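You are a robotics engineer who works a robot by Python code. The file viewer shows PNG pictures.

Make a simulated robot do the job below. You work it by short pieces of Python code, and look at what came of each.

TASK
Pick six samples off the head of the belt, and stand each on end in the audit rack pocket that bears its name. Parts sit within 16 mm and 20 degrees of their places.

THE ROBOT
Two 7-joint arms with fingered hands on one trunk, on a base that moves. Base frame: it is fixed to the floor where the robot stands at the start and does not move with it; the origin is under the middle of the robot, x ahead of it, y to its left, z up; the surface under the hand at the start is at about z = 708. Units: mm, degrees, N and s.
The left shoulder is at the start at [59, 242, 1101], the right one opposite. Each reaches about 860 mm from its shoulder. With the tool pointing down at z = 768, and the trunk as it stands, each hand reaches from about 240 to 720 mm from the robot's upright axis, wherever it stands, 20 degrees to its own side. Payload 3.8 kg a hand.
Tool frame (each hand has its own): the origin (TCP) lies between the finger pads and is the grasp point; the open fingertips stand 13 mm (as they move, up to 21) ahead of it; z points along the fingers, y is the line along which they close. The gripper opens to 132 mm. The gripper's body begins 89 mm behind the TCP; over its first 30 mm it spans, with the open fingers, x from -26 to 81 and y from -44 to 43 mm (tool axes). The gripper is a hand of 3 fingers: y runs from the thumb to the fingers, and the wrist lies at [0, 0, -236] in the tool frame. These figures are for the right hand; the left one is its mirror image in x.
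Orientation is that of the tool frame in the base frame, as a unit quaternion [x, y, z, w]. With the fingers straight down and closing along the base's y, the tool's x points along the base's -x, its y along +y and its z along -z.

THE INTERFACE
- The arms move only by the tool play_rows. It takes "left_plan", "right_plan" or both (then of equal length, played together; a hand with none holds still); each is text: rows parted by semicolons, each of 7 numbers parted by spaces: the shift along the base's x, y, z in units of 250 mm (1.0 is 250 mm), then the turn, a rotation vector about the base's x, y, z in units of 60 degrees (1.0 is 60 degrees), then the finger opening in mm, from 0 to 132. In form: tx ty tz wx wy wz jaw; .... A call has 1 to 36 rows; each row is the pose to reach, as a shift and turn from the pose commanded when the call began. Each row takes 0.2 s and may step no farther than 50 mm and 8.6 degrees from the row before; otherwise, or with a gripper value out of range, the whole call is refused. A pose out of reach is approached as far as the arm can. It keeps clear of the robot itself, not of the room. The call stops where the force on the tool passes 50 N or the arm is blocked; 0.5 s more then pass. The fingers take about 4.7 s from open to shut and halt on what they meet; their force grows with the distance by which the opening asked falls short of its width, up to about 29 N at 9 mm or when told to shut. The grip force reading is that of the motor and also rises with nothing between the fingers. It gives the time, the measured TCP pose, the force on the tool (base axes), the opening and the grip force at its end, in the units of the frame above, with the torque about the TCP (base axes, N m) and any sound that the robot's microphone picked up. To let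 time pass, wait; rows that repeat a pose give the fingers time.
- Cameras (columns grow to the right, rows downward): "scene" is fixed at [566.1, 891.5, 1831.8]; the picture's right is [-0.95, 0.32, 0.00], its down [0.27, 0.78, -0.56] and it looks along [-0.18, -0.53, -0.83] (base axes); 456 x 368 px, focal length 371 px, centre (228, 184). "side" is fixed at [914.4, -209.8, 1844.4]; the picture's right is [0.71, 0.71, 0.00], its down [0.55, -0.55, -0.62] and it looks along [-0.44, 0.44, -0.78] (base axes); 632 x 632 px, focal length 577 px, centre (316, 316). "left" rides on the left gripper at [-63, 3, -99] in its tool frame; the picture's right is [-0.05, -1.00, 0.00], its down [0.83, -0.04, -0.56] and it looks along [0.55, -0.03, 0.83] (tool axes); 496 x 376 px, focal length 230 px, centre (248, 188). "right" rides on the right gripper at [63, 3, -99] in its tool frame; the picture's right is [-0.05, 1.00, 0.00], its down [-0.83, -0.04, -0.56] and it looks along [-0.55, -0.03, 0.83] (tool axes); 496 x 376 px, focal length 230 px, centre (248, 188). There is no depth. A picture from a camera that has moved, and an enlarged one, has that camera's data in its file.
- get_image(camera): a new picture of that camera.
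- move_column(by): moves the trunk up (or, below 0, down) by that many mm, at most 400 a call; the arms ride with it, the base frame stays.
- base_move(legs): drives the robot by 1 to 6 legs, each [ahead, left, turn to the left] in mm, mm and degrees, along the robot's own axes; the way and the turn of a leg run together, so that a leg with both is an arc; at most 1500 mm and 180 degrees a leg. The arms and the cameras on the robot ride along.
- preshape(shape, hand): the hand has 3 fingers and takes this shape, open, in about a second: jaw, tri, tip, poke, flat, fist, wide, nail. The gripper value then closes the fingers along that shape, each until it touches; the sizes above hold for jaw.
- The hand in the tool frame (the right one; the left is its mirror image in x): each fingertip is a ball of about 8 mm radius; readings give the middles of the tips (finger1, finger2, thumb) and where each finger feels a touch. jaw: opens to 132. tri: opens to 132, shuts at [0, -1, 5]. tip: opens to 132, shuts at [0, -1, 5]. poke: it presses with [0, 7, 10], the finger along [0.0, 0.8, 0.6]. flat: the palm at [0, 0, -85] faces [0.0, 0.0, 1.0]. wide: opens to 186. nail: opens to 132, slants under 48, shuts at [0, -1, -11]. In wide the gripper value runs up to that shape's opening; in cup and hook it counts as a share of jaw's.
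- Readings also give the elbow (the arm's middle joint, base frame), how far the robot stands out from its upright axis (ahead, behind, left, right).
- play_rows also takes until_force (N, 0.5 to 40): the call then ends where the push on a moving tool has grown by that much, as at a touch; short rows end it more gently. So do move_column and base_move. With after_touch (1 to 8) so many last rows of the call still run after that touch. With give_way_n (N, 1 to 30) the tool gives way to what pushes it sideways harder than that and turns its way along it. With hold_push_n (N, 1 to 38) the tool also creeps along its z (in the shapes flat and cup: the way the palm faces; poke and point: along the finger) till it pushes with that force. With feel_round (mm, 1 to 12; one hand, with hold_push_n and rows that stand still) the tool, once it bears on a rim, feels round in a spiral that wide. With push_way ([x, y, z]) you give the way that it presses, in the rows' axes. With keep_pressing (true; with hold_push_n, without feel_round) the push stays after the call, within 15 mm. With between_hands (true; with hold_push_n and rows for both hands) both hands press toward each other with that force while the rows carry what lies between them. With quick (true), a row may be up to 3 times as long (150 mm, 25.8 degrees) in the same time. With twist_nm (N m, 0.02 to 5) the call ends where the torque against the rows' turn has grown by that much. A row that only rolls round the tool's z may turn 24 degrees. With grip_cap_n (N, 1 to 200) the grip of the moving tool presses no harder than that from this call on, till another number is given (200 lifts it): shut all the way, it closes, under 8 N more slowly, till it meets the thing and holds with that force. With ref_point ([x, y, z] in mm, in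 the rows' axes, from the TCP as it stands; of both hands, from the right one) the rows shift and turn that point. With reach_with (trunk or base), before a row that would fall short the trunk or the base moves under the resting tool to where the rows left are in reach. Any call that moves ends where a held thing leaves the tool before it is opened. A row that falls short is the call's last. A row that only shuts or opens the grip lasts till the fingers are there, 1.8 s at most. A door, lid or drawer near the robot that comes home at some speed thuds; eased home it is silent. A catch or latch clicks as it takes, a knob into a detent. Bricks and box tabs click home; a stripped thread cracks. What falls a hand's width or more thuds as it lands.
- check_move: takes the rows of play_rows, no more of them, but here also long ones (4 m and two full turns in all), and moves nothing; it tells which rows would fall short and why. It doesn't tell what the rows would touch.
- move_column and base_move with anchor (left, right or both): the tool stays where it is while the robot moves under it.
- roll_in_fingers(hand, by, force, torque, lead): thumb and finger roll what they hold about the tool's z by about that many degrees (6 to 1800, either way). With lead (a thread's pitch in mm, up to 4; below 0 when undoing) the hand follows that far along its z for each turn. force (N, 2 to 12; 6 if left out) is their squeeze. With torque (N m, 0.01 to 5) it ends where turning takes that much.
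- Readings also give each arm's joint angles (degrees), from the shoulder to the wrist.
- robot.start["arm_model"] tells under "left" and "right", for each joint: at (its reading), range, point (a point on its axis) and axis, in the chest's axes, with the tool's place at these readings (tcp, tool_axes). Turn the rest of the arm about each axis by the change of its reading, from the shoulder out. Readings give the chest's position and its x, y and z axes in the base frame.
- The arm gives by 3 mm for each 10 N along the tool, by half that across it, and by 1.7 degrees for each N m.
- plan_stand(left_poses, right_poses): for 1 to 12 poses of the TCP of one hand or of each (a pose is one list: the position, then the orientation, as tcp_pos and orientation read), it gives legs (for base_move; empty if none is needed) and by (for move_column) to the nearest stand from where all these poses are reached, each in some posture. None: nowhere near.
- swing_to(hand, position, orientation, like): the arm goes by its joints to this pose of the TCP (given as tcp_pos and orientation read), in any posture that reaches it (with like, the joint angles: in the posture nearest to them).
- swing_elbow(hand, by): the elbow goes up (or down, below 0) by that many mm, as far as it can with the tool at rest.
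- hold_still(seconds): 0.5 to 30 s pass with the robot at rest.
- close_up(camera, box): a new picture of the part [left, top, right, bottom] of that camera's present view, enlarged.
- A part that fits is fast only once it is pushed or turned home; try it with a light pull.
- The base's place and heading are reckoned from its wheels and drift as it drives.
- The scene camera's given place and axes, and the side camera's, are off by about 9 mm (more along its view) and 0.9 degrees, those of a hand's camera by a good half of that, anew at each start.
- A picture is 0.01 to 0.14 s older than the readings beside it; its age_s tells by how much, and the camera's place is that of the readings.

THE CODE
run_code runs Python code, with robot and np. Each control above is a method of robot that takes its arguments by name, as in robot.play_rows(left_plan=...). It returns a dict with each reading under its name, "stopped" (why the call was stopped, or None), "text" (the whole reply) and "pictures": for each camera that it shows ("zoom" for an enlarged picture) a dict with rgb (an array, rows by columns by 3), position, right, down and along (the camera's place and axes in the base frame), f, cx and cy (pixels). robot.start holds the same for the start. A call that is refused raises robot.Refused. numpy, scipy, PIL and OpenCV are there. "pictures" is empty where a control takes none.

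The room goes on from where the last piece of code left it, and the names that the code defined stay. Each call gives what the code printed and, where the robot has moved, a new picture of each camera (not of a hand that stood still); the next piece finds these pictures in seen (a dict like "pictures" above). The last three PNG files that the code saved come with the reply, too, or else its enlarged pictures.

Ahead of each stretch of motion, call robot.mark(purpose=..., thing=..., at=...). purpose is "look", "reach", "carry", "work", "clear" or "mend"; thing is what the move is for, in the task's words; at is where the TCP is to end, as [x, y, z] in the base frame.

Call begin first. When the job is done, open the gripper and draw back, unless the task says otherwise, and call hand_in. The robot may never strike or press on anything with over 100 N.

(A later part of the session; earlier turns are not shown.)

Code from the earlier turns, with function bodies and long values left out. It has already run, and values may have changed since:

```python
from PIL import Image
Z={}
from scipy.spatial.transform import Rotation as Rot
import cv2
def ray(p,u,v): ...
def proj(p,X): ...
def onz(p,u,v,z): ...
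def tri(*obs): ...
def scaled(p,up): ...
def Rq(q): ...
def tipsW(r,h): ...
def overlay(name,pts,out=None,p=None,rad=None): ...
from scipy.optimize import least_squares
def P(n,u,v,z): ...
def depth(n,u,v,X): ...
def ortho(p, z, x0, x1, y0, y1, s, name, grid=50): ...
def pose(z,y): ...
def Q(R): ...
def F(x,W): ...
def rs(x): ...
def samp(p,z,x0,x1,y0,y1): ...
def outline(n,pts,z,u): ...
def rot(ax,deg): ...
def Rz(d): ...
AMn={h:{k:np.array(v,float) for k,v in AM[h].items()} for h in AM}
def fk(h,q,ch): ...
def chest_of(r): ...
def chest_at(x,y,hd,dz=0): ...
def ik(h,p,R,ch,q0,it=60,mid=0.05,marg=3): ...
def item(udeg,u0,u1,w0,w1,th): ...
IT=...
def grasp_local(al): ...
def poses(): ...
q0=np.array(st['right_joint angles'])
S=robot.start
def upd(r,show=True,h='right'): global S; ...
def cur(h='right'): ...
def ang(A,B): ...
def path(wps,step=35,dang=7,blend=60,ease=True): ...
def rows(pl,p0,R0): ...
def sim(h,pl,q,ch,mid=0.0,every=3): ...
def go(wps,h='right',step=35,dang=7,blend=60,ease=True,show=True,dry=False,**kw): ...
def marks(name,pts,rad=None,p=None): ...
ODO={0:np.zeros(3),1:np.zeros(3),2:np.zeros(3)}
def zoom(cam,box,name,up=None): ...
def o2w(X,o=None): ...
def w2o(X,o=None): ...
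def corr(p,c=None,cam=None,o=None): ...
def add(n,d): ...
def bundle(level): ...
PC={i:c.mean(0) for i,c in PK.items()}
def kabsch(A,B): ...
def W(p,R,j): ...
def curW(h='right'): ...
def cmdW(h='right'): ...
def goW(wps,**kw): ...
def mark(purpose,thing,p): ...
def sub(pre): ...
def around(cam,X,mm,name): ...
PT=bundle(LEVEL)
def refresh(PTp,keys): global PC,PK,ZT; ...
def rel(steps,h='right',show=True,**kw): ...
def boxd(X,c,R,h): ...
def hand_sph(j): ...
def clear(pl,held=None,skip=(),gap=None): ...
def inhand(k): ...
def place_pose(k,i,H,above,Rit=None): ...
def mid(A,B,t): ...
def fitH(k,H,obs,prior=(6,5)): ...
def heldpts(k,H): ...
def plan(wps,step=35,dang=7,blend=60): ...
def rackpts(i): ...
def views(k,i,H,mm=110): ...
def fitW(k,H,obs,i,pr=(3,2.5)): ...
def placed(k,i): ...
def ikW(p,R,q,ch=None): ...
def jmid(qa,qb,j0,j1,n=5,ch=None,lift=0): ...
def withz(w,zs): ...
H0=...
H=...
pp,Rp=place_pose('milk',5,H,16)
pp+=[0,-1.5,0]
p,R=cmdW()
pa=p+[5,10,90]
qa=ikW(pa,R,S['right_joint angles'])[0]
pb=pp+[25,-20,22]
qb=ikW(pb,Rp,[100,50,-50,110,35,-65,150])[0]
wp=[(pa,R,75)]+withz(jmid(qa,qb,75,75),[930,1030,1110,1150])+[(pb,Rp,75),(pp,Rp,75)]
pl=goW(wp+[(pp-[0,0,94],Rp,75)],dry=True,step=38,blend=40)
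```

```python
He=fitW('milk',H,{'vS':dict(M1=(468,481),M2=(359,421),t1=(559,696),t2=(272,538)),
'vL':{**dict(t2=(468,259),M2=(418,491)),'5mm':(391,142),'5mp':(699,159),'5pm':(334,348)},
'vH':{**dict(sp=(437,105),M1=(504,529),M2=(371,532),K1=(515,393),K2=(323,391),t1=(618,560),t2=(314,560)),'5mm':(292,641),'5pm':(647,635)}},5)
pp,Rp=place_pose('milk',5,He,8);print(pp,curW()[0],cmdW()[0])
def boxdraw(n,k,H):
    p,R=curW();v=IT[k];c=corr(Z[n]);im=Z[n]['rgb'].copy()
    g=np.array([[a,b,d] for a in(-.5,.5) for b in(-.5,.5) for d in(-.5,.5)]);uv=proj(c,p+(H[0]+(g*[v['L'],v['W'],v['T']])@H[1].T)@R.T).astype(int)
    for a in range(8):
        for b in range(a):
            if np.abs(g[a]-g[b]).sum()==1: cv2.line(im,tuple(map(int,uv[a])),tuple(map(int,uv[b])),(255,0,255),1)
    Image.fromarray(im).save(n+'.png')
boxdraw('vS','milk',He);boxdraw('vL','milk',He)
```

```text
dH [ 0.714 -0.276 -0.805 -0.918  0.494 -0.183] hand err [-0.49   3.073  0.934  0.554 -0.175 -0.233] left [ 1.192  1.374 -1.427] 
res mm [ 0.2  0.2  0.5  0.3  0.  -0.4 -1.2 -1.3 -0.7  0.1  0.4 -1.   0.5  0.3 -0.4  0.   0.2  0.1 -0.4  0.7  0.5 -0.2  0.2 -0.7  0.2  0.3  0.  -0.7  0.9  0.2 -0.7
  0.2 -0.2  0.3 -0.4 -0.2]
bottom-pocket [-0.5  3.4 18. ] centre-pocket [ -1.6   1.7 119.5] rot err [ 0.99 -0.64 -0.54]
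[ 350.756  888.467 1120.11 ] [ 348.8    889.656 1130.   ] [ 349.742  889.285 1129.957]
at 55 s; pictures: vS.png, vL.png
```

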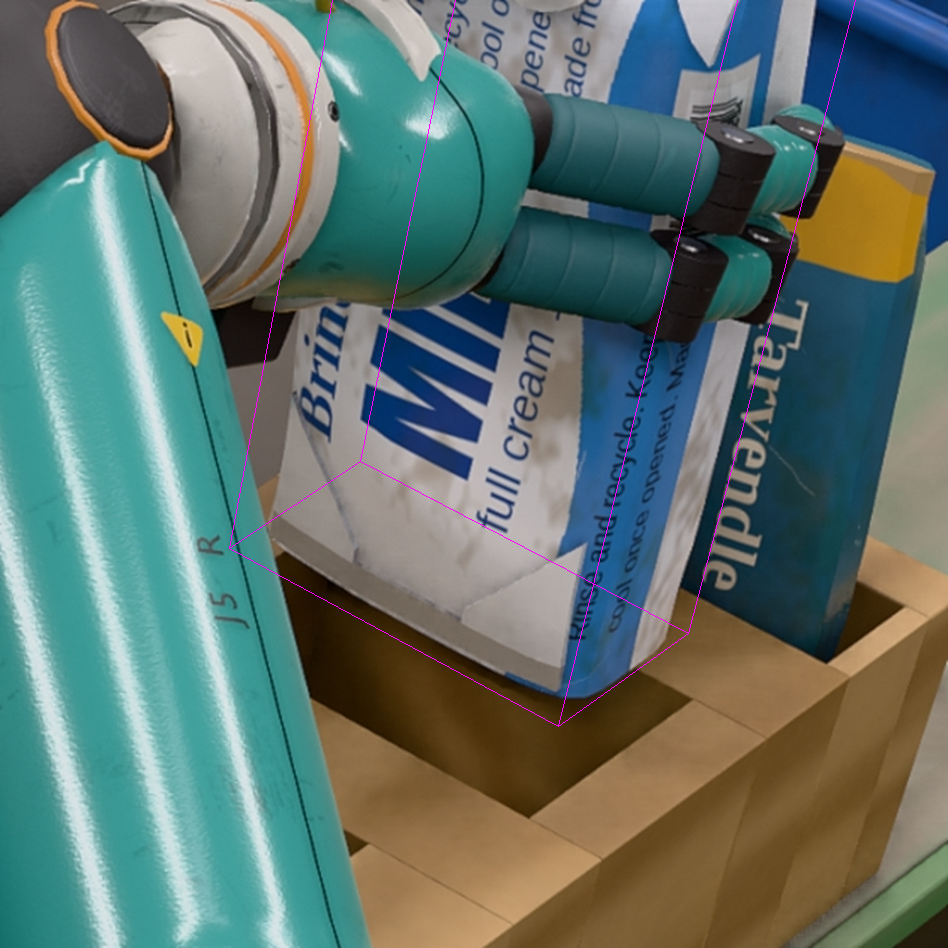

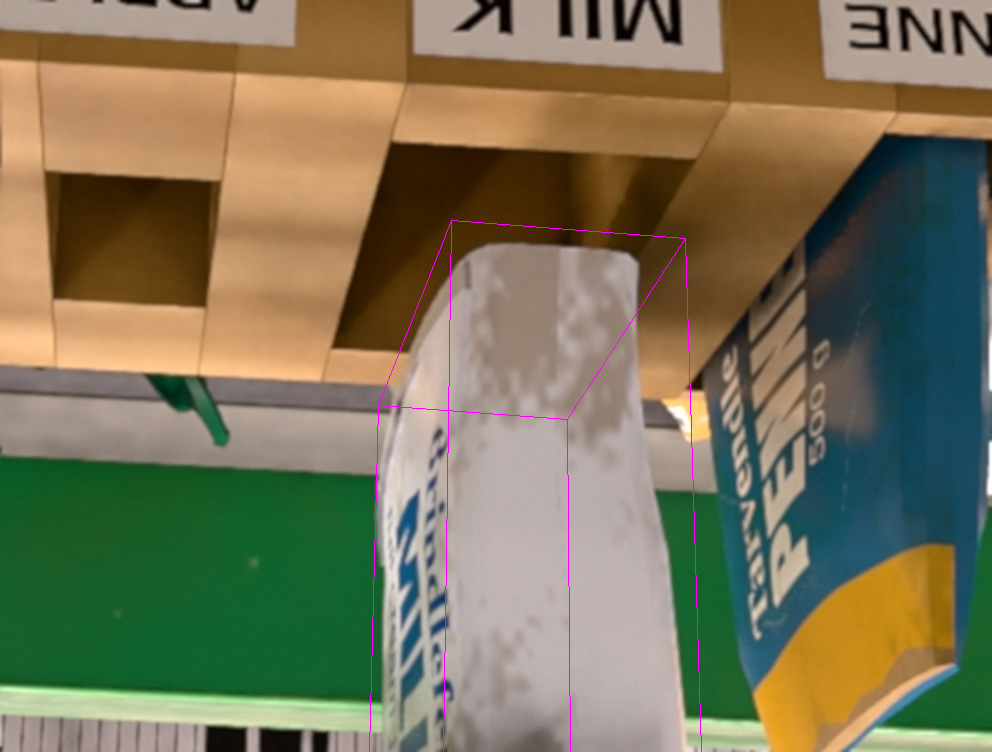

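```python
pp=pp+[0,2,0]
r=goW([(pp,Rp,75),(pp-[0,0,88],Rp,75)],step=5,blend=4,ease=False,until_force=3)
p,R=curW();print(p,'bottom z',(p+R@He[0])[2]-IT['milk']['L']/2)
around('side',PC[5]+[0,0,50],110,'vS');around('left',PC[5]+[0,0,40],100,'vL');
```

```text
stopped: None t 59.5
   right_tcp_pos [342.3, 893.6, 1032.4]
   right_orientation [0.577, 0.586, 0.395, -0.41]
   right_ft_force [0.6, -0.3, -1.1]
   right_wrist_torque [0.01, -0.01, 0.01]
   right_finger_gap 85.1
   right_grasp_force 12.2
   right_shape jaw
   right_fingertips [[11.7, 49.4, 4.6], [-12.6, 49.6, 5.2], [0.0, -55.5, 3.9]]
   right_touch [[11.4, 44.4, 5.5], [-11.3, 43.5, 5.2], [-0.1, -50.0, 2.8]]
   right_joint angles [84.7, 48.0, -49.5, 115.7, 26.3, -61.6, 147.6]
   right_elbow [553.3, 472.8, 1035.0]
   right joints allow a turn about the tool's z of [100.0, -360.0]
   trunk travel left (down, up) [-410.0, 71.0]
   robot x, y, heading [47.9, 347.3, 60.8]
   chest position [64.8, 373.4, 1112.6]
err [0.5 1.2 0.3] 0.43
[ 351.233  891.615 1032.4  ] bottom z 905.6421484394542
at 59 s; pictures: scene, right, side, vS.png, vL.png
```

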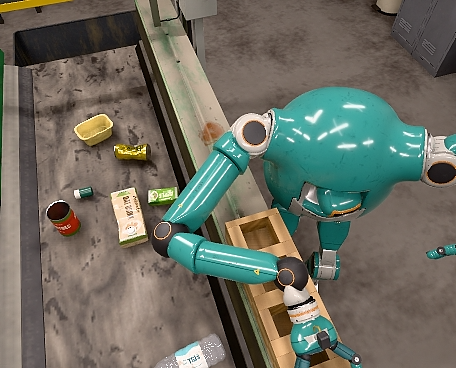

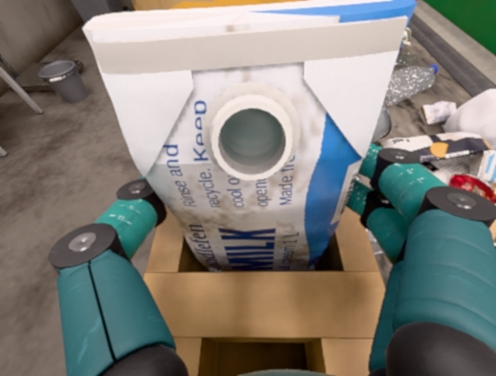

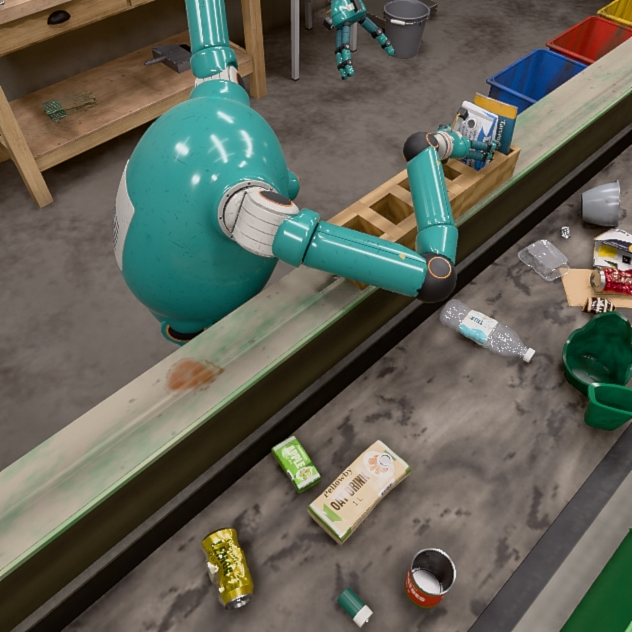

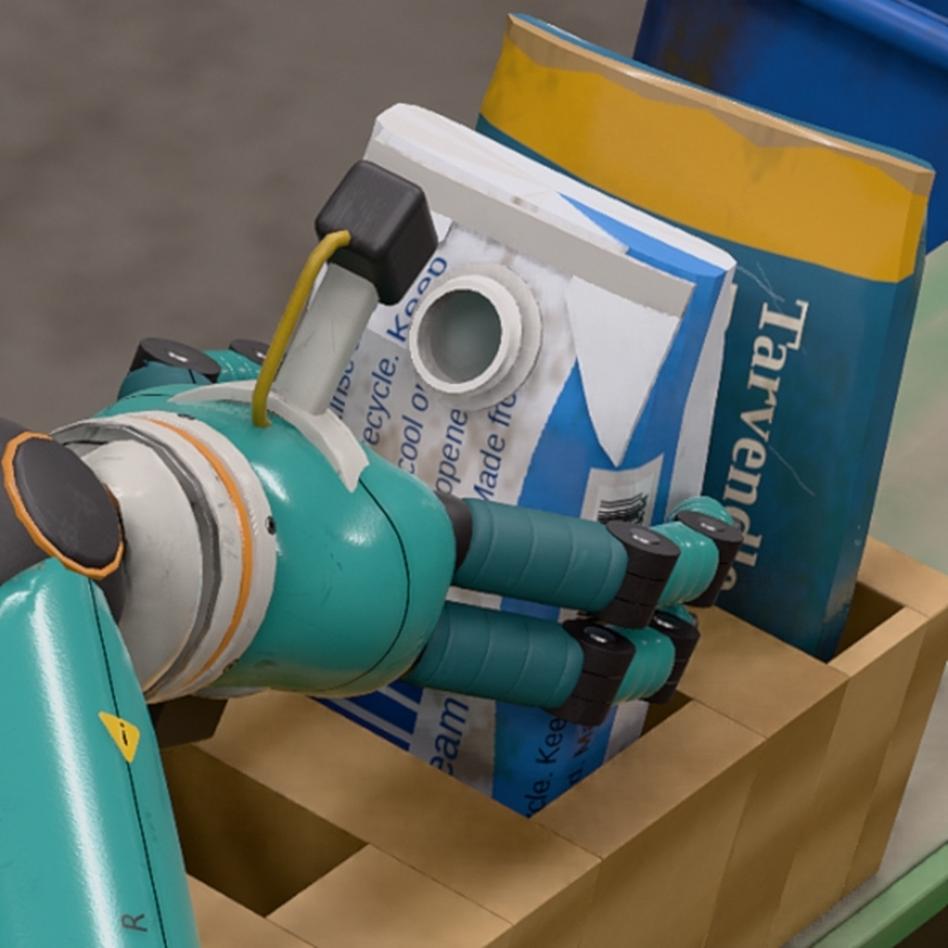

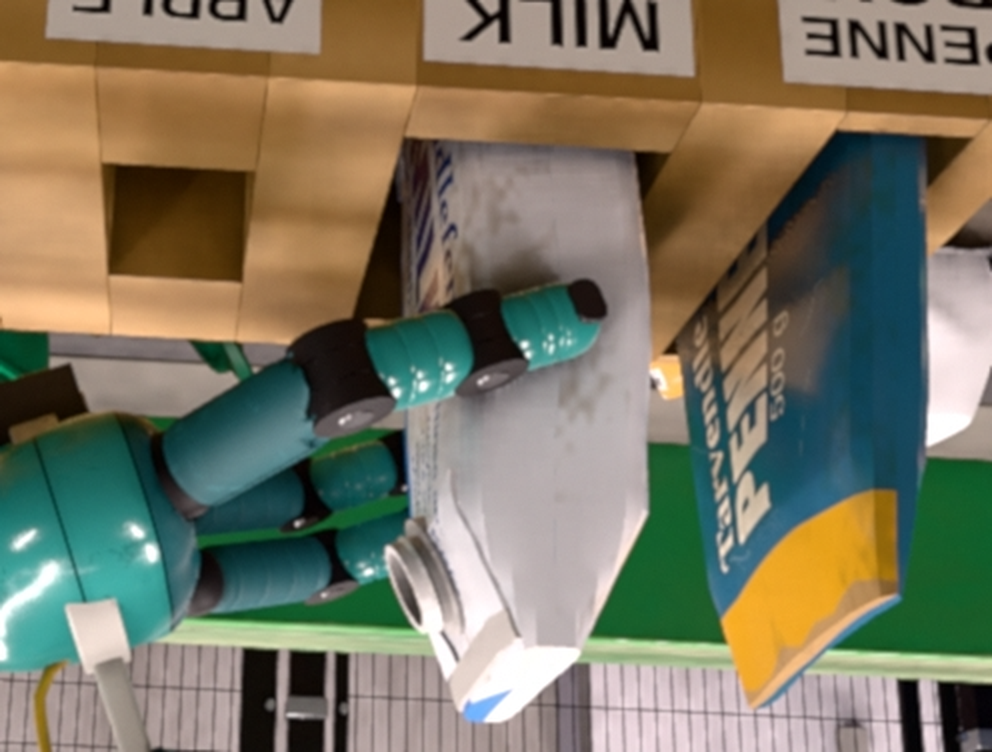

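```python
r=rel([([0,0,-d],75) for d in(2,4,6)],until_force=2.5)
p,R=curW();print(p,'bottom z',(p+R@He[0])[2]-IT['milk']['L']/2)
```

```text
stopped: stopped in row 3 (right hand): the force on the tool changed by as much as was asked; the commanded pose now lies on the row's line, as far along as the tool got t 60.6
   right_tcp_pos [343.0, 893.3, 1032.3]
   right_orientation [0.578, 0.585, 0.396, -0.409]
   right_ft_force [0.4, 0.2, 0.0]
   right_wrist_torque [-0.02, 0.02, 0.0]
   right_finger_gap 85.1
   right_grasp_force 11.8
   right_shape jaw
   right_fingertips [[11.7, 49.4, 4.6], [-12.6, 49.6, 5.2], [0.0, -55.5, 3.9]]
   right_touch [[11.1, 44.4, 5.1], [-11.7, 43.6, 4.9], [-0.2, -49.1, 2.6]]
   right_joint angles [84.4, 48.1, -49.3, 115.8, 26.2, -61.6, 147.4]
   right_elbow [553.2, 467.3, 1034.2]
   right joints allow a turn about the tool's z of [100.0, -360.0]
   trunk travel left (down, up) [-410.0, 71.0]
   robot x, y, heading [47.9, 347.4, 60.8]
   chest position [64.6, 373.3, 1112.6]
   stopped in row 3 (right hand) the force on the tool changed by as much as was asked; the commanded pose now lies on the row's line, as far along as the tool got
[ 351.928  891.304 1032.3  ] bottom z 905.540191609884
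at 61 s; pictures: scene, side
```

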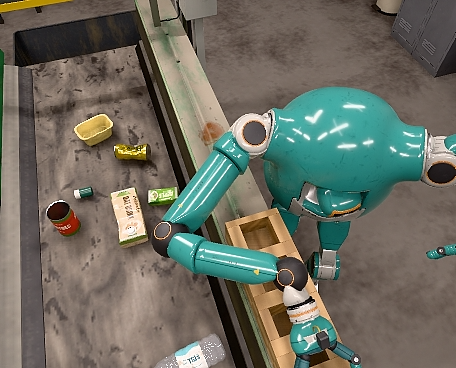

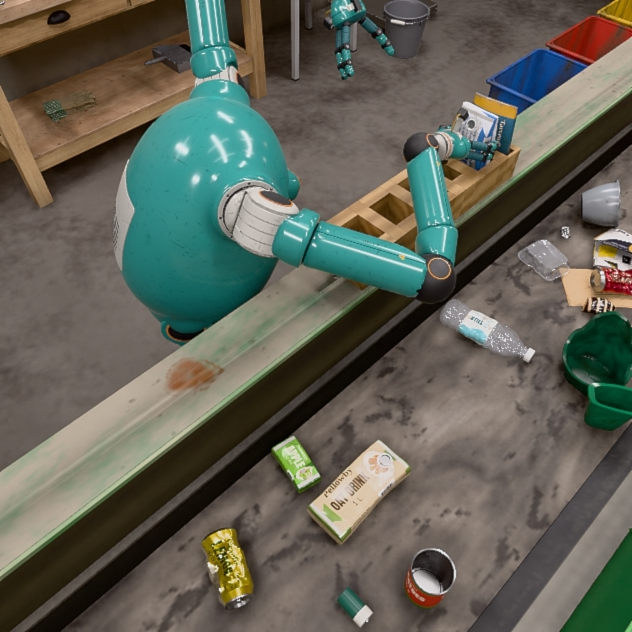

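```python
p,R=cmdW();pb=p-R[:,2]*70+[0,0,12]
mark('clear','milk carton',pb)
r=rel([([0,0,0],118)],show=False);print(S['right_finger_gap'],S.get('right_touch'))
r=goW([(pb,R,118)],step=25,show=False)
placed('milk',5)
around('left',PC[5]+[0,0,40],100,'vL')
G=dict(app=(4,33,20),oat=(3,30,20),can=(2,30,22))
def tinR(bear,tilt=25): return Rz(bear)@grasp_local(-tilt)
PS=poses()+[('tin pick',np.array([869.5,124,792.]),tinR(0)),('tin over',np.array([340,503,1090.]),tinR(89)),('tin in',np.array([340,503,1020.]),tinR(89))]
seed={'app pick':[10,100,-30,100,100,-60,110],'oat pick':[50,100,-50,100,100,-70,60],'can pick':[0,90,-30,70,100,-60,100],'tin pick':[60,90,-50,60,100,-60,110]}
for by in(60,100,140):
    ch=chest_at(45,by,60);print(by)
    for n,p_,R_ in PS:
        r_=ik('right',p_,R_,ch,seed.get(n,[95,50,-55,100,30,-60,150] if n[:3]!='tin' else [110,50,-55,100,80,-80,110]),mid=0)
        print('  ',n,r_[0].round(),round(r_[1],1),round(r_[2],1),'elb',r_[3][3].round(),'d',np.linalg.norm(r_[3][5]-r_[3][1]).round())
```

```text
116.9 None
err [-0.6 -0.6 -1. ] 0.09
60
   app pick [ 14.  98. -28. 107. 111. -54. 168.] 0.0 0.0 elb [ 581. -131. 1122.] d 418.0
   app over [110.  24. -60.  53.  44. -38. 129.] 0.0 0.0 elb [ 422.  299. 1119.] d 581.0
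   app in [104.  23. -62.  54.  36. -33. 135.] 0.0 0.0 elb [ 423.  296. 1081.] d 580.0
   oat pick [ 62.  75. -55.  83.  80. -92.  84.] 0.0 0.0 elb [ 602.    6. 1045.] d 503.0
   oat over [107.  38. -56.  84.  40. -54. 139.] 0.0 0.0 elb [ 492.  253. 1128.] d 502.0
   oat in [ 98.  37. -59.  86.  29. -49. 145.] 0.0 0.0 elb [ 497.  246. 1074.] d 493.0
   can pick [  58.  117. -113.   92.  161.  -47.  104.] 7.4 2.5 elb [ 553. -148. 1210.] d 474.0
   can over [ 98.  50. -53. 111.  37. -64. 149.] 0.0 0.0 elb [ 546.  195. 1104.] d 399.0
   can in [ 90.  49. -57. 112.  25. -60. 153.] 0.0 0.0 elb [ 546.  186. 1056.] d 394.0
   tin pick [ 53.  98. -58.  80.  78. -52. 161.] 0.0 0.0 elb [ 596.  -83. 1134.] d 513.0
   tin over [115.  52. -54. 101.  87. -94. 137.] 0.0 0.0 elb [ 530.  203. 1192.] d 440.0
   tin in [108.  52. -57. 107.  80. -88. 139.] 0.0 0.0 elb [ 541.  198. 1155.] d 417.0
100
   app pick [  4. 106. -28. 108. 120. -45. 159.] 0.0 0.0 elb [ 576.  -90. 1162.] d 411.0
   app over [106.  31. -59.  70.  38. -45. 136.] 0.0 0.0 elb [ 462.  316. 1109.] d 542.0
   app in [100.  30. -61.  70.  29. -40. 142.] 0.0 0.0 elb [ 463.  311. 1069.] d 541.0
   oat pick [ 58.  82. -55.  90.  82. -88.  84.] 0.0 0.0 elb [ 604.   12. 1063.] d 482.0
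   oat over [105.  44. -54.  95.  39. -58. 143.] 0.0 0.0 elb [ 516.  271. 1124.] d 463.0
   oat in [ 95.  42. -58.  97.  27. -54. 149.] 0.0 0.0 elb [ 519.  262. 1069.] d 454.0
   can pick [  72.  118. -132.   87.  161.  -49.   97.] 14.9 4.8 elb [ 549. -118. 1205.] d 491.0
   can over [ 96.  55. -52. 120.  37. -68. 152.] 0.0 0.0 elb [ 561.  212. 1105.] d 360.0
   can in [ 87.  53. -56. 122.  24. -64. 156.] 0.0 0.0 elb [ 561.  202. 1055.] d 355.0
   tin pick [ 47. 103. -58.  83.  82. -46. 159.] 0.0 0.0 elb [ 588.  -62. 1154.] d 505.0
   tin over [114.  57. -52. 110.  89. -95. 141.] 0.0 0.0 elb [ 547.  220. 1193.] d 405.0
   tin in [107.  57. -55. 116.  82. -89. 144.] 0.0 0.0 elb [ 557.  215. 1156.] d 379.0
140
   app pick [ -3. 113. -31. 109. 134. -37. 144.] 0.0 0.0 elb [ 571.  -36. 1196.] d 407.0
   app over [103.  37. -57.  83.  35. -50. 141.] 0.0 0.0 elb [ 492.  333. 1101.] d 503.0
   app in [ 96.  36. -60.  84.  26. -46. 146.] 0.0 0.0 elb [ 492.  327. 1060.] d 501.0
   oat pick [ 53.  88. -56.  95.  84. -83.  84.] 0.0 0.0 elb [ 602.   23. 1085.] d 464.0
   oat over [103.  48. -53. 105.  39. -62. 146.] 0.0 0.0 elb [ 535.  289. 1122.] d 425.0
   oat in [ 93.  47. -56. 108.  26. -58. 151.] 0.0 0.0 elb [ 538.  279. 1066.] d 415.0
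   can pick [  41.  114. -112.   80.  161.  -54.   83.] 68.9 20.7 elb [ 561.  -63. 1197.] d 512.0
   can over [ 95.  59. -50. 129.  38. -71. 155.] 0.0 0.0 elb [ 574.  228. 1107.] d 322.0
   can in [ 85.  57. -55. 130.  24. -67. 158.] 0.0 0.0 elb [ 574.  217. 1057.] d 316.0
   tin pick [ 40. 108. -58.  84.  87. -39. 156.] 0.0 0.0 elb [ 579.  -34. 1175.] d 500.0
   tin over [113.  62. -50. 118.  93. -96. 145.] 0.0 0.0 elb [ 561.  235. 1195.] d 370.0
   tin in [105.  62. -53. 124.  85. -90. 147.] 0.0 0.0 elb [ 570.  230. 1159.] d 342.0
at 63 s; pictures: scene, right, side, vL.png
```

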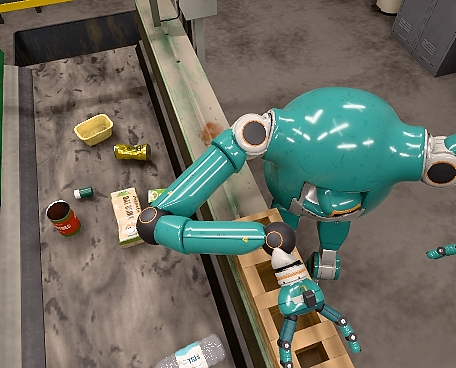

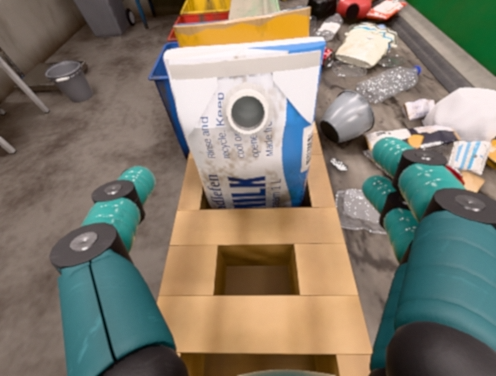

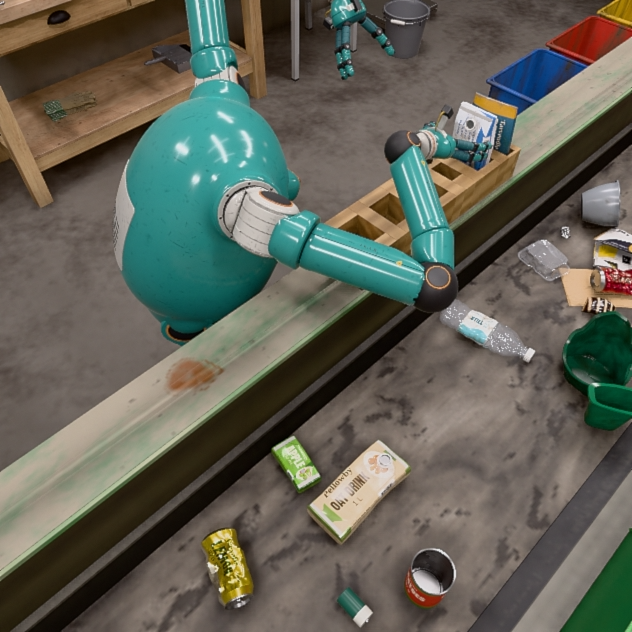

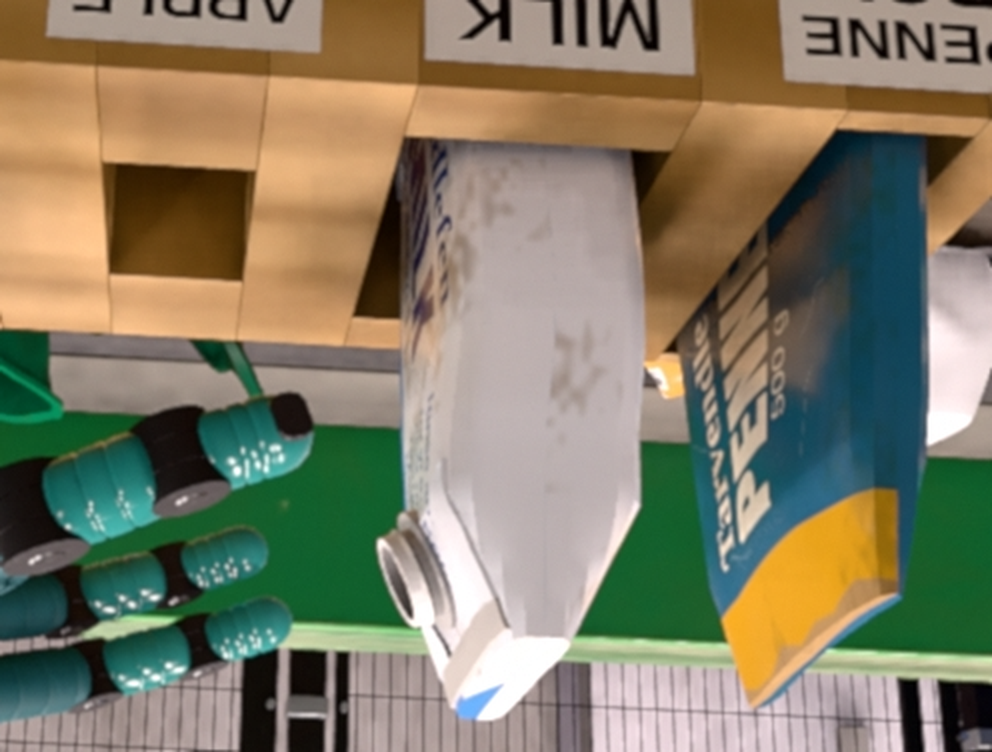

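```python
def ikz(p,R,ch,ez,seed):
    def f(q):
        pp_,RR,pts,_=fk('right',q,ch);return np.concatenate([pp_-p,300*Rot.from_matrix(R@RR.T).as_rotvec(),[.3*(pts[3][2]-ez)],1e-3*(q-seed)])
    s=least_squares(f,np.array(seed,float));return s.x,np.linalg.norm(s.fun[:6]),fk('right',s.x,ch)[2][3]
for by in(50,90):
    ch=chest_at(45,by,60);print(by)
    for n,p_,R_ in PS:
        if n in('can pick','app pick'):
            sd=np.array([0,70,0,100,100,-80,160.])
            for ez in(1000,1040,1080,1120,1160):
                sd,e,el=ikz(p_,R_,ch,ez,sd);print('  ',n,sd.round(),round(e,1),el.round())
zoom('scene',[130,0,230,80],'g4');
```

```text
50
   app pick [  5.  73.   3. 106.  89. -82. 174.] 0.0 [ 546. -179. 1000.]
   app pick [  5.  81.  -4. 106.  96. -73. 174.] 0.0 [ 561. -172. 1040.]
   app pick [  8.  89. -14. 106. 102. -63. 172.] 0.0 [ 574. -158. 1080.]
   app pick [ 20.  98. -34. 107. 111. -54. 169.] 0.0 [ 584. -134. 1120.]
   app pick [ 75. 103. -97. 108. 119. -44. 163.] 0.0 [ 591.  -97. 1160.]
   can pick [-25.  56.  42.  91.  89. -96. 144.] 0.0 [ 443. -291. 1000.]
   can pick [-32.  62.  37.  91.  97. -87. 144.] 0.0 [ 456. -296. 1040.]
   can pick [-39.  69.  34.  91. 105. -78. 142.] 0.0 [ 471. -292. 1080.]
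   can pick [-46.  77.  30.  90. 115. -69. 139.] 0.0 [ 489. -278. 1120.]
   can pick [-57.  86.  28.  90. 128. -59. 132.] 0.0 [ 511. -250. 1160.]
90
   app pick [ -5.  70.  12. 107.  88. -83. 170.] 0.0 [ 525. -171. 1000.]
   app pick [ -7.  78.   7. 107.  94. -74. 170.] 0.0 [ 542. -166. 1040.]
   app pick [ -8.  87.   1. 107. 101. -65. 169.] 0.0 [ 556. -152. 1080.]
   app pick [ -7.  96.  -8. 107. 109. -55. 166.] 0.0 [ 569. -129. 1120.]
   app pick [ 19. 106. -42. 109. 119. -45. 160.] 0.0 [ 579.  -93. 1160.]
   can pick [-27.  54.  45.  88.  87. -98. 138.] 0.0 [ 429. -260. 1000.]
   can pick [-34.  60.  40.  88.  96. -89. 138.] 0.0 [ 441. -265. 1040.]
   can pick [-41.  67.  36.  87. 105. -80. 136.] 0.0 [ 456. -263. 1080.]
   can pick [-49.  74.  31.  87. 115. -71. 132.] 0.0 [ 476. -250. 1120.]
   can pick [-59.  84.  28.  86. 129. -61. 126.] 0.0 [ 500. -223. 1160.]
at 63 s; pictures: g4.png
```

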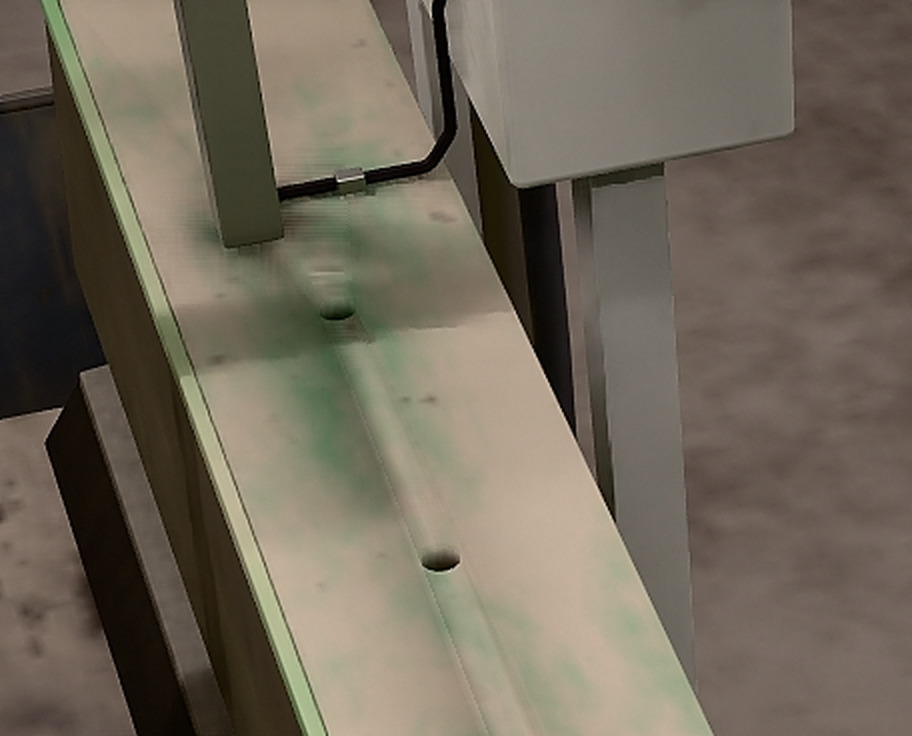

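```python
print(P('g4',252,243,901))
PS=poses()+[('tin pick',np.array([869.5,124,792.]),tinR(25)),('tin over',np.array([340,503,1090.]),tinR(89)),('tin in',np.array([340,503,1020.]),tinR(89))]
for stand in[(45,190,40),(45,220,30),(20,170,45)]:
    ch=chest_at(*stand);print(stand,fk('right',q0,ch)[2][1])
    for n,p_,R_ in PS:
        if 'over' in n: continue
        sd=np.array(([20,70,0,100,100,-80,140.] if 'can' in n else [50,70,-30,100,100,-80,140.]) if 'pick' in n else [95,50,-55,100,40,-60,150])
        sd,e,el=ikz(p_,R_,ch,1140 if n=='tin in' else 1080,sd);print('  ',n,sd.round(),round(e,1),el.round())
```

```text
[ 345.1 -637.1  901. ]
(45, 190, 40) [ 250.443   57.965 1119.02 ]
   app pick [ 41.  89. -46. 102. 103. -68. 159.] 0.0 [ 514. -133. 1080.]
   app in [106.  16. -67.  73.  32. -37. 143.] 0.0 [ 454.  306. 1080.]
   oat pick [ 87.  68. -85.  83.  85. -83.  77.] 0.0 [ 572.   30. 1080.]
   oat in [102.  29. -64.  99.  30. -50. 149.] 0.0 [ 507.  251. 1080.]
   can pick [ -9.  86.   5.  74. 110. -82. 126.] 0.0 [ 441. -214. 1080.]
   can in [ 98.  43. -67. 123.  26. -57. 158.] 0.0 [ 547.  182. 1080.]
   tin pick [ 60.  84. -49.  70.  83. -52. 110.] 0.0 [ 541.  -85. 1080.]
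   tin in [108.  42. -53. 117.  82. -91. 139.] 0.0 [ 539.  203. 1140.]
(45, 220, 30) [ 224.395   54.296 1119.02 ]
   app pick [ 68.  82. -71.  96. 105. -69. 155.] 0.0 [ 496. -121. 1080.]
   app in [108.   8. -68.  70.  36. -34. 138.] 0.0 [ 433.  299. 1080.]
   oat pick [ 94.  57. -92.  76.  86. -82.  72.] 0.0 [ 546.   42. 1080.]
   oat in [104.  22. -65.  97.  32. -46. 145.] 0.0 [ 487.  239. 1080.]
   can pick [ 32.  90. -36.  67. 113. -82. 122.] 0.0 [ 437. -193. 1080.]
   can in [100.  36. -69. 121.  28. -53. 155.] 0.0 [ 527.  164. 1080.]
   tin pick [ 80.  73. -68.  60.  88. -51. 103.] 0.0 [ 526.  -60. 1080.]
   tin in [110.  35. -54. 115.  83. -90. 134.] 0.0 [ 520.  185. 1140.]
(20, 170, 45) [ 236.169   56.373 1119.02 ]
   app pick [ 32.  90. -36.  98. 105. -68. 157.] 0.0 [ 506. -127. 1080.]
   app in [104.  22. -66.  72.  34. -36. 140.] 0.0 [ 443.  302. 1080.]
   oat pick [ 84.  72. -83.  79.  86. -83.  75.] 0.0 [ 558.   36. 1080.]
   oat in [100.  35. -63.  98.  31. -48. 147.] 0.0 [ 497.  245. 1080.]
   can pick [-14.  85.   9.  70. 112. -82. 125.] 0.0 [ 440. -207. 1080.]
   can in [ 95.  49. -65. 122.  27. -55. 156.] 0.0 [ 536.  172. 1080.]
   tin pick [ 56.  85. -46.  65.  87. -51. 106.] 0.0 [ 534.  -73. 1080.]
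   tin in [106.  48. -52. 116.  82. -90. 136.] 0.0 [ 529.  193. 1140.]
at 63 s; pictures: none, as the robot has not moved
```

```python
ch=chest_at(0,150,60)
for n,p_,R_ in PS:
    if 'over' in n: continue
    sd=np.array(([-20,70,20,100,100,-80,140.] if 'can' in n else [20,80,-10,100,100,-80,140.]) if 'pick' in n else [95,50,-55,100,40,-60,150])
    sd,e,el=ikz(p_,R_,ch,1140 if n=='tin in' else 1080,sd);print('  ',n,sd.round(),round(e,1),el.round())
    rg=AMn['right']['range'];assert e<1 and (sd>rg[:,0]+8).all() and (sd<rg[:,1]-8).all()
mark('reach','apple juice',IT['app']['c']+IT['app']['R'][:,0]*33)
r=upd(robot.base_move(legs=[[-197,-59,0]]))
CMD={h:cur(h) for h in('left','right')}
ODO[3]=ODO[2].copy();STAND=3
RK={k:v for k,v in PT.items() if (k[0] in '123456' and k[1:]!='fl') or k in('A','B','C','D','Ab')}
zoom('left',[130,50,430,277],'l6');marks('l6',RK)
zoom('right',[100,90,420,333],'h12');marks('h12',RK)
```

```text
app pick [-19.  83.  12.  98. 104. -69. 155.] 0.0 [ 494. -119. 1080.]
   app in [ 98.  43. -64.  85.  30. -41. 147.] 0.0 [ 474.  315. 1080.]
   oat pick [ 53.  87. -55.  85.  85. -83.  75.] 0.0 [ 557.   36. 1080.]
   oat in [ 92.  54. -57. 108.  30. -52. 150.] 0.0 [ 516.  258. 1080.]
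   can pick [-37.  71.  30.  67. 110. -83. 120.] 0.0 [ 436. -183. 1080.]
   can in [ 84.  67. -55. 130.  27. -58. 158.] 0.0 [ 548.  184. 1080.]
   tin pick [  5.  88.   2.  65.  88. -51. 103.] 0.0 [ 527.  -62. 1080.]
   tin in [ 98.  67. -46. 124.  85. -91. 140.] 0.0 [ 542.  206. 1140.]
stopped: None t 65.5
   right_tcp_pos [300.6, 629.9, 1068.3]
   right_orientation [0.576, 0.586, 0.395, -0.41]
   right_ft_force [-0.5, 0.1, 0.3]
   right_wrist_torque [-0.01, 0.02, 0.02]
   right_finger_gap 117.5
   right_grasp_force 0.1
   right_shape jaw
   right_fingertips [[12.2, 66.8, 5.2], [-13.0, 67.5, 5.3], [-0.5, -68.9, 4.5]]
   right_joint angles [84.1, 55.9, -44.3, 129.7, 31.9, -69.2, 150.5]
   right_elbow [536.4, 241.0, 1055.3]
   trunk travel left (down, up) [-410.0, 71.0]
   robot x, y, heading [8.8, 151.6, 60.8]
   chest position [23.4, 173.9, 1112.9]
l6 A [ 54. 256.]
l6 B [132. 367.]
l6 Ab [ 79. 119.]
l6 1mm [109. 289.]
l6 1mp [254. 297.]
l6 1pp [270. 356.]
l6 1pm [146. 349.]
l6 2mm [317. 301.]
l6 2mp [443. 307.]
l6 2pp [429. 365.]
l6 2pm [322. 359.]
l6 3mm [508. 304.]
l6 3mp [626. 310.]
l6 3pp [576. 378.]
l6 3pm [479. 373.]
l6 4mm [674. 328.]
l6 4mp [739. 332.]
l6 4pm [635. 370.]
l6 4pp [693. 373.]
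l6 5mm [817. 320.]
l6 5mp [930. 326.]
l6 5pp [822. 392.]
l6 5pm [731. 387.]
l6 6pp [903. 404.]
l6 6pm [860. 401.]
l6 D [918. 409.]
h12 2mm [494. 670.]
h12 2mp [489. 393.]
h12 2pp [782. 388.]
h12 2pm [865. 672.]
h12 3mm [461. 296.]
h12 3mp [463. 152.]
h12 3pp [735. 142.]
h12 3pm [782. 289.]
h12 4mm [509.  90.]
h12 4mp [506.  34.]
h12 4pm [670.  84.]
h12 4pp [655.  27.]
at 65 s; pictures: scene, right, left, side, l6.png, h12.png
```

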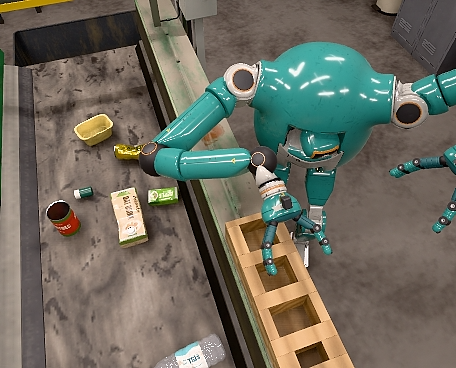

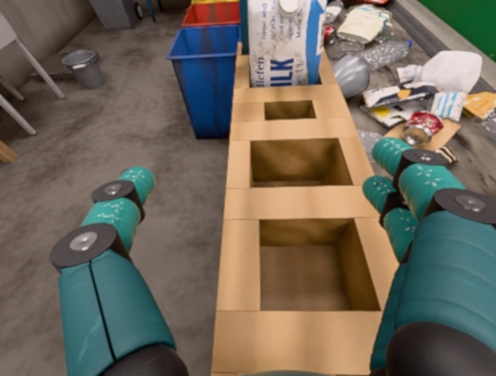

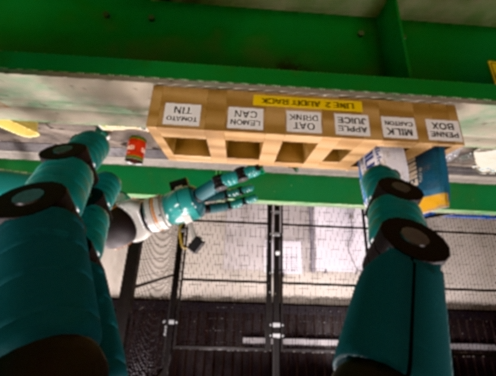

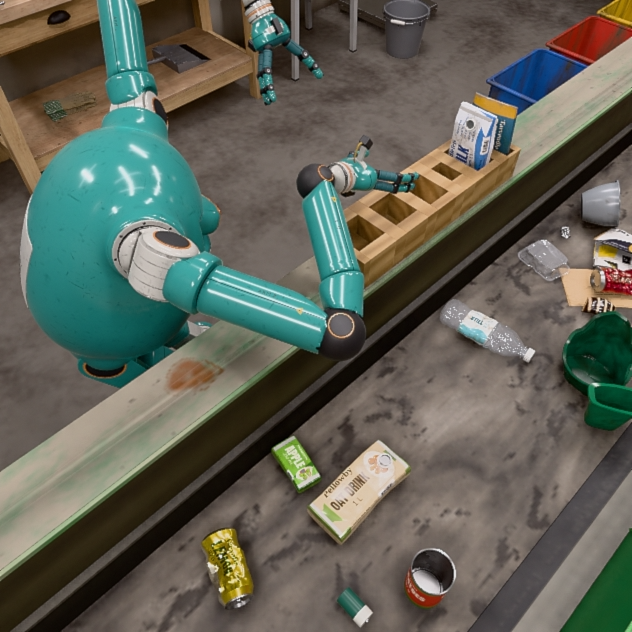

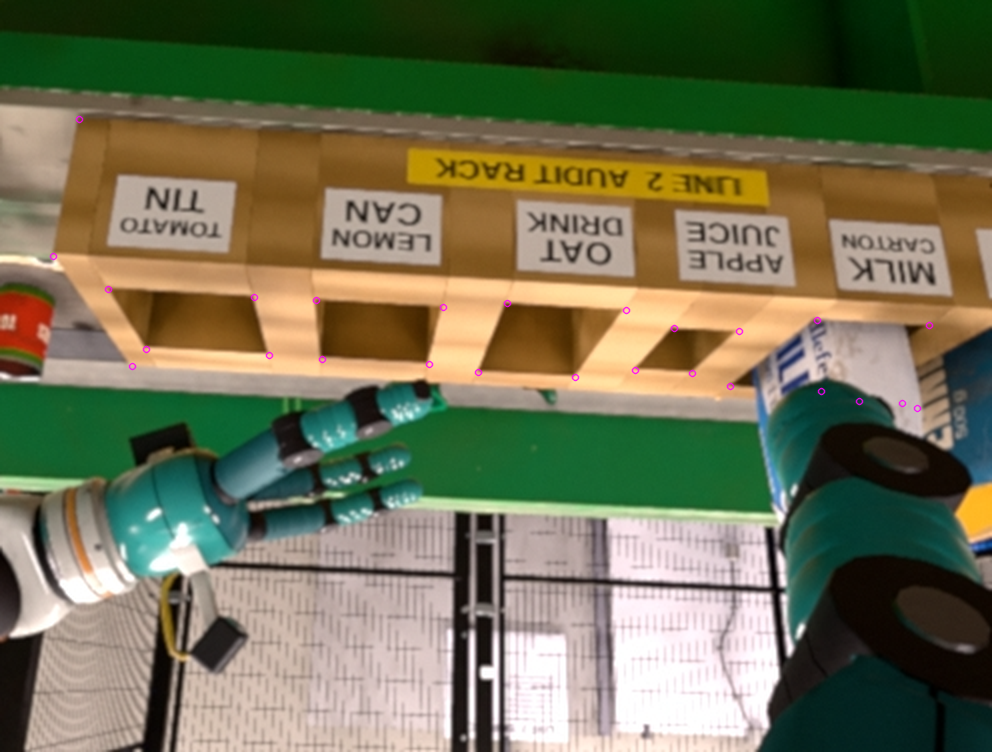

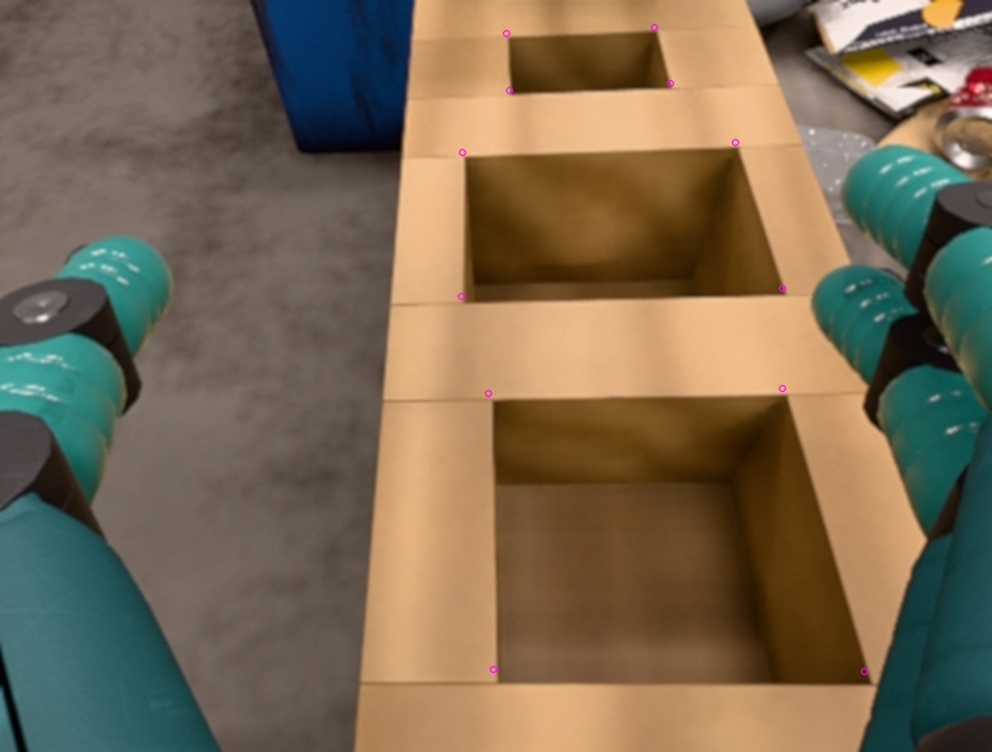

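```python
I=IT['app'];Rg=I['R']@grasp_local(17);pg=I['c']+I['R'][:,0]*32;pg[2]=720.5
pa=pg+[15,5,110];qa=np.array(S['right_joint angles'])
po,Ro,_=W(pa,Rg,0);qb,e,el=ikz(po,Ro,chest_of(S),1130,np.array([-10,90,0,100,110,-70,150.]));print(qb,e)
wp=withz(jmid(qa,qb,118,90),[1075,1050,980,900])+[(pa,Rg,88),(pg+[0,0,35],Rg,88)]
pl=goW(wp+[(pg,Rg,88)],dry=True,step=38,blend=40);clear(plan(wp+[(pg,Rg,88)],10,1.75,40))
```

```text
[-38.161  84.048  44.25  106.094 106.7   -80.912 160.637] 2.4468642053353304e-05
25 rows
   2 [ 353.  605. 1071.] [ 84.  63. -38. 129.  46. -73. 154.] 0.0 elb [ 554.  209. 1079.] wr [ 346.  397. 1184.]
   5 [ 430.  561. 1072.] [ 82.  73. -30. 123.  68. -77. 157.] 0.0 elb [ 570.  159. 1107.] wr [ 415.  384. 1228.]
   8 [ 493.  483. 1056.] [ 73.  86. -22. 120.  87. -79. 160.] 0.0 elb [ 575.   83. 1134.] wr [ 480.  343. 1247.]
   11 [ 537.  393. 1019.] [ 48. 110. -13. 118. 108. -66. 158.] 0.0 elb [ 542.   -7. 1212.] wr [ 535.  291. 1232.]
   14 [568. 299. 967.] [ 46. 130. -37. 117. 131. -52. 143.] 0.0 elb [ 484.  -32. 1295.] wr [ 583.  231. 1193.]
   17 [583. 208. 905.] [ 45. 133. -55. 116. 137. -51. 138.] 0.0 elb [ 478.  -37. 1299.] wr [ 620.  169. 1135.]
   20 [583. 131. 828.] [ 39. 127. -65. 111. 140. -49. 138.] 0.0 elb [ 502.  -31. 1271.] wr [ 647.  115. 1055.]
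   23 [570. 119. 733.] [ 34. 115. -68. 107. 132. -40. 142.] 0.0 elb [ 536.  -26. 1208.] wr [638. 105. 959.]
   24 [570. 119. 720.] [ 34. 113. -68. 106. 131. -39. 143.] 0.0 elb [ 540.  -25. 1197.] wr [638. 105. 947.]
every row is in reach
right fingertips at the last pose, as now bent (base frame): [[567.0, 51.0, 712.0], [544.0, 55.0, 719.0], [582.0, 185.0, 716.0]]
clearance {('hand', 'rack'): (53.3, 8), ('hand', 'oat'): (23.4, 89), ('hand', 'app'): (15.3, 89), ('hand', 'belt'): (1.1, 89)}
at 65 s; pictures: scene, side
```

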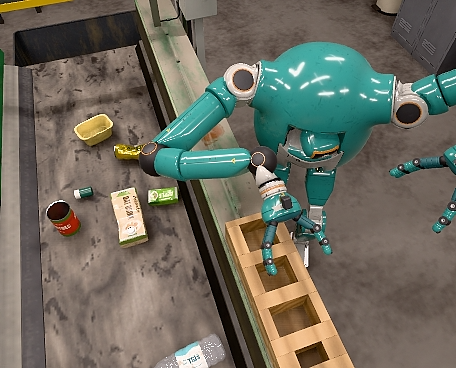

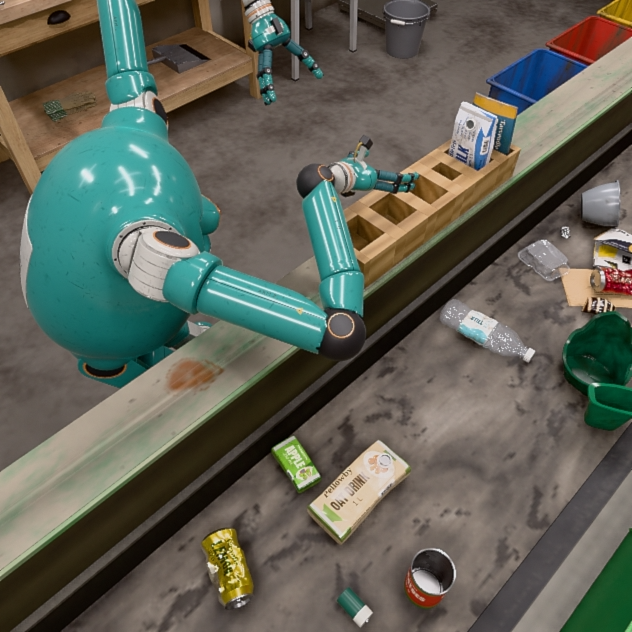

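```python
mark('reach','apple juice',pg)
r=goW(wp+[(pg+[0,0,6],Rg,88)],step=36,blend=40)
print(curW()[0],pg)
zoom('right',[130,100,390,297],'h10');marks('h10',sub('app'))
around('side',curW()[0],90,'t8');marks('t8',dict(enumerate(o2w(tipsW(S,'right')))),8)
around('scene',curW()[0],80,'t9');marks('t9',dict(enumerate(o2w(tipsW(S,'right')))),8)
```

```text
stopped: None t 71.0
   right_tcp_pos [569.4, 117.2, 725.1]
   right_orientation [0.984, -0.096, -0.149, -0.014]
   right_ft_force [-0.4, -0.7, 0.0]
   right_wrist_torque [0.0, 0.03, 0.01]
   right_finger_gap 87.9
   right_grasp_force 0.0
   right_shape jaw
   right_fingertips [[11.7, 51.7, 4.3], [-12.4, 51.8, 5.7], [-0.1, -52.9, 4.5]]
   right_joint angles [35.7, 113.4, -69.9, 106.6, 131.5, -39.5, 141.8]
   right_elbow [539.4, -25.7, 1203.1]
   right joints allow a turn about the tool's z of [30.0, -310.0]
   trunk travel left (down, up) [-410.0, 71.0]
   robot x, y, heading [8.8, 151.4, 60.8]
   chest position [23.1, 174.1, 1111.5]
err [-0.5 -1.3 -1.4] 0.25
[565.137 111.477 725.1  ] [565.639 112.815 720.5  ]
h10 app_dot [480. 356.]
h10 app_t1 [609. 578.]
h10 app_t2 [371. 594.]
h10 app_t3 [275. 211.]
h10 app_t4 [679. 205.]
h10 app_E [516. 394.]
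t8 0 [277. 682.]
t8 1 [212. 570.]
t8 2 [708. 343.]
t9 0 [426. 208.]
t9 1 [528. 181.]
t9 2 [485. 593.]
at 71 s; pictures: scene, right, side, h10.png, t8.png, t9.png
```

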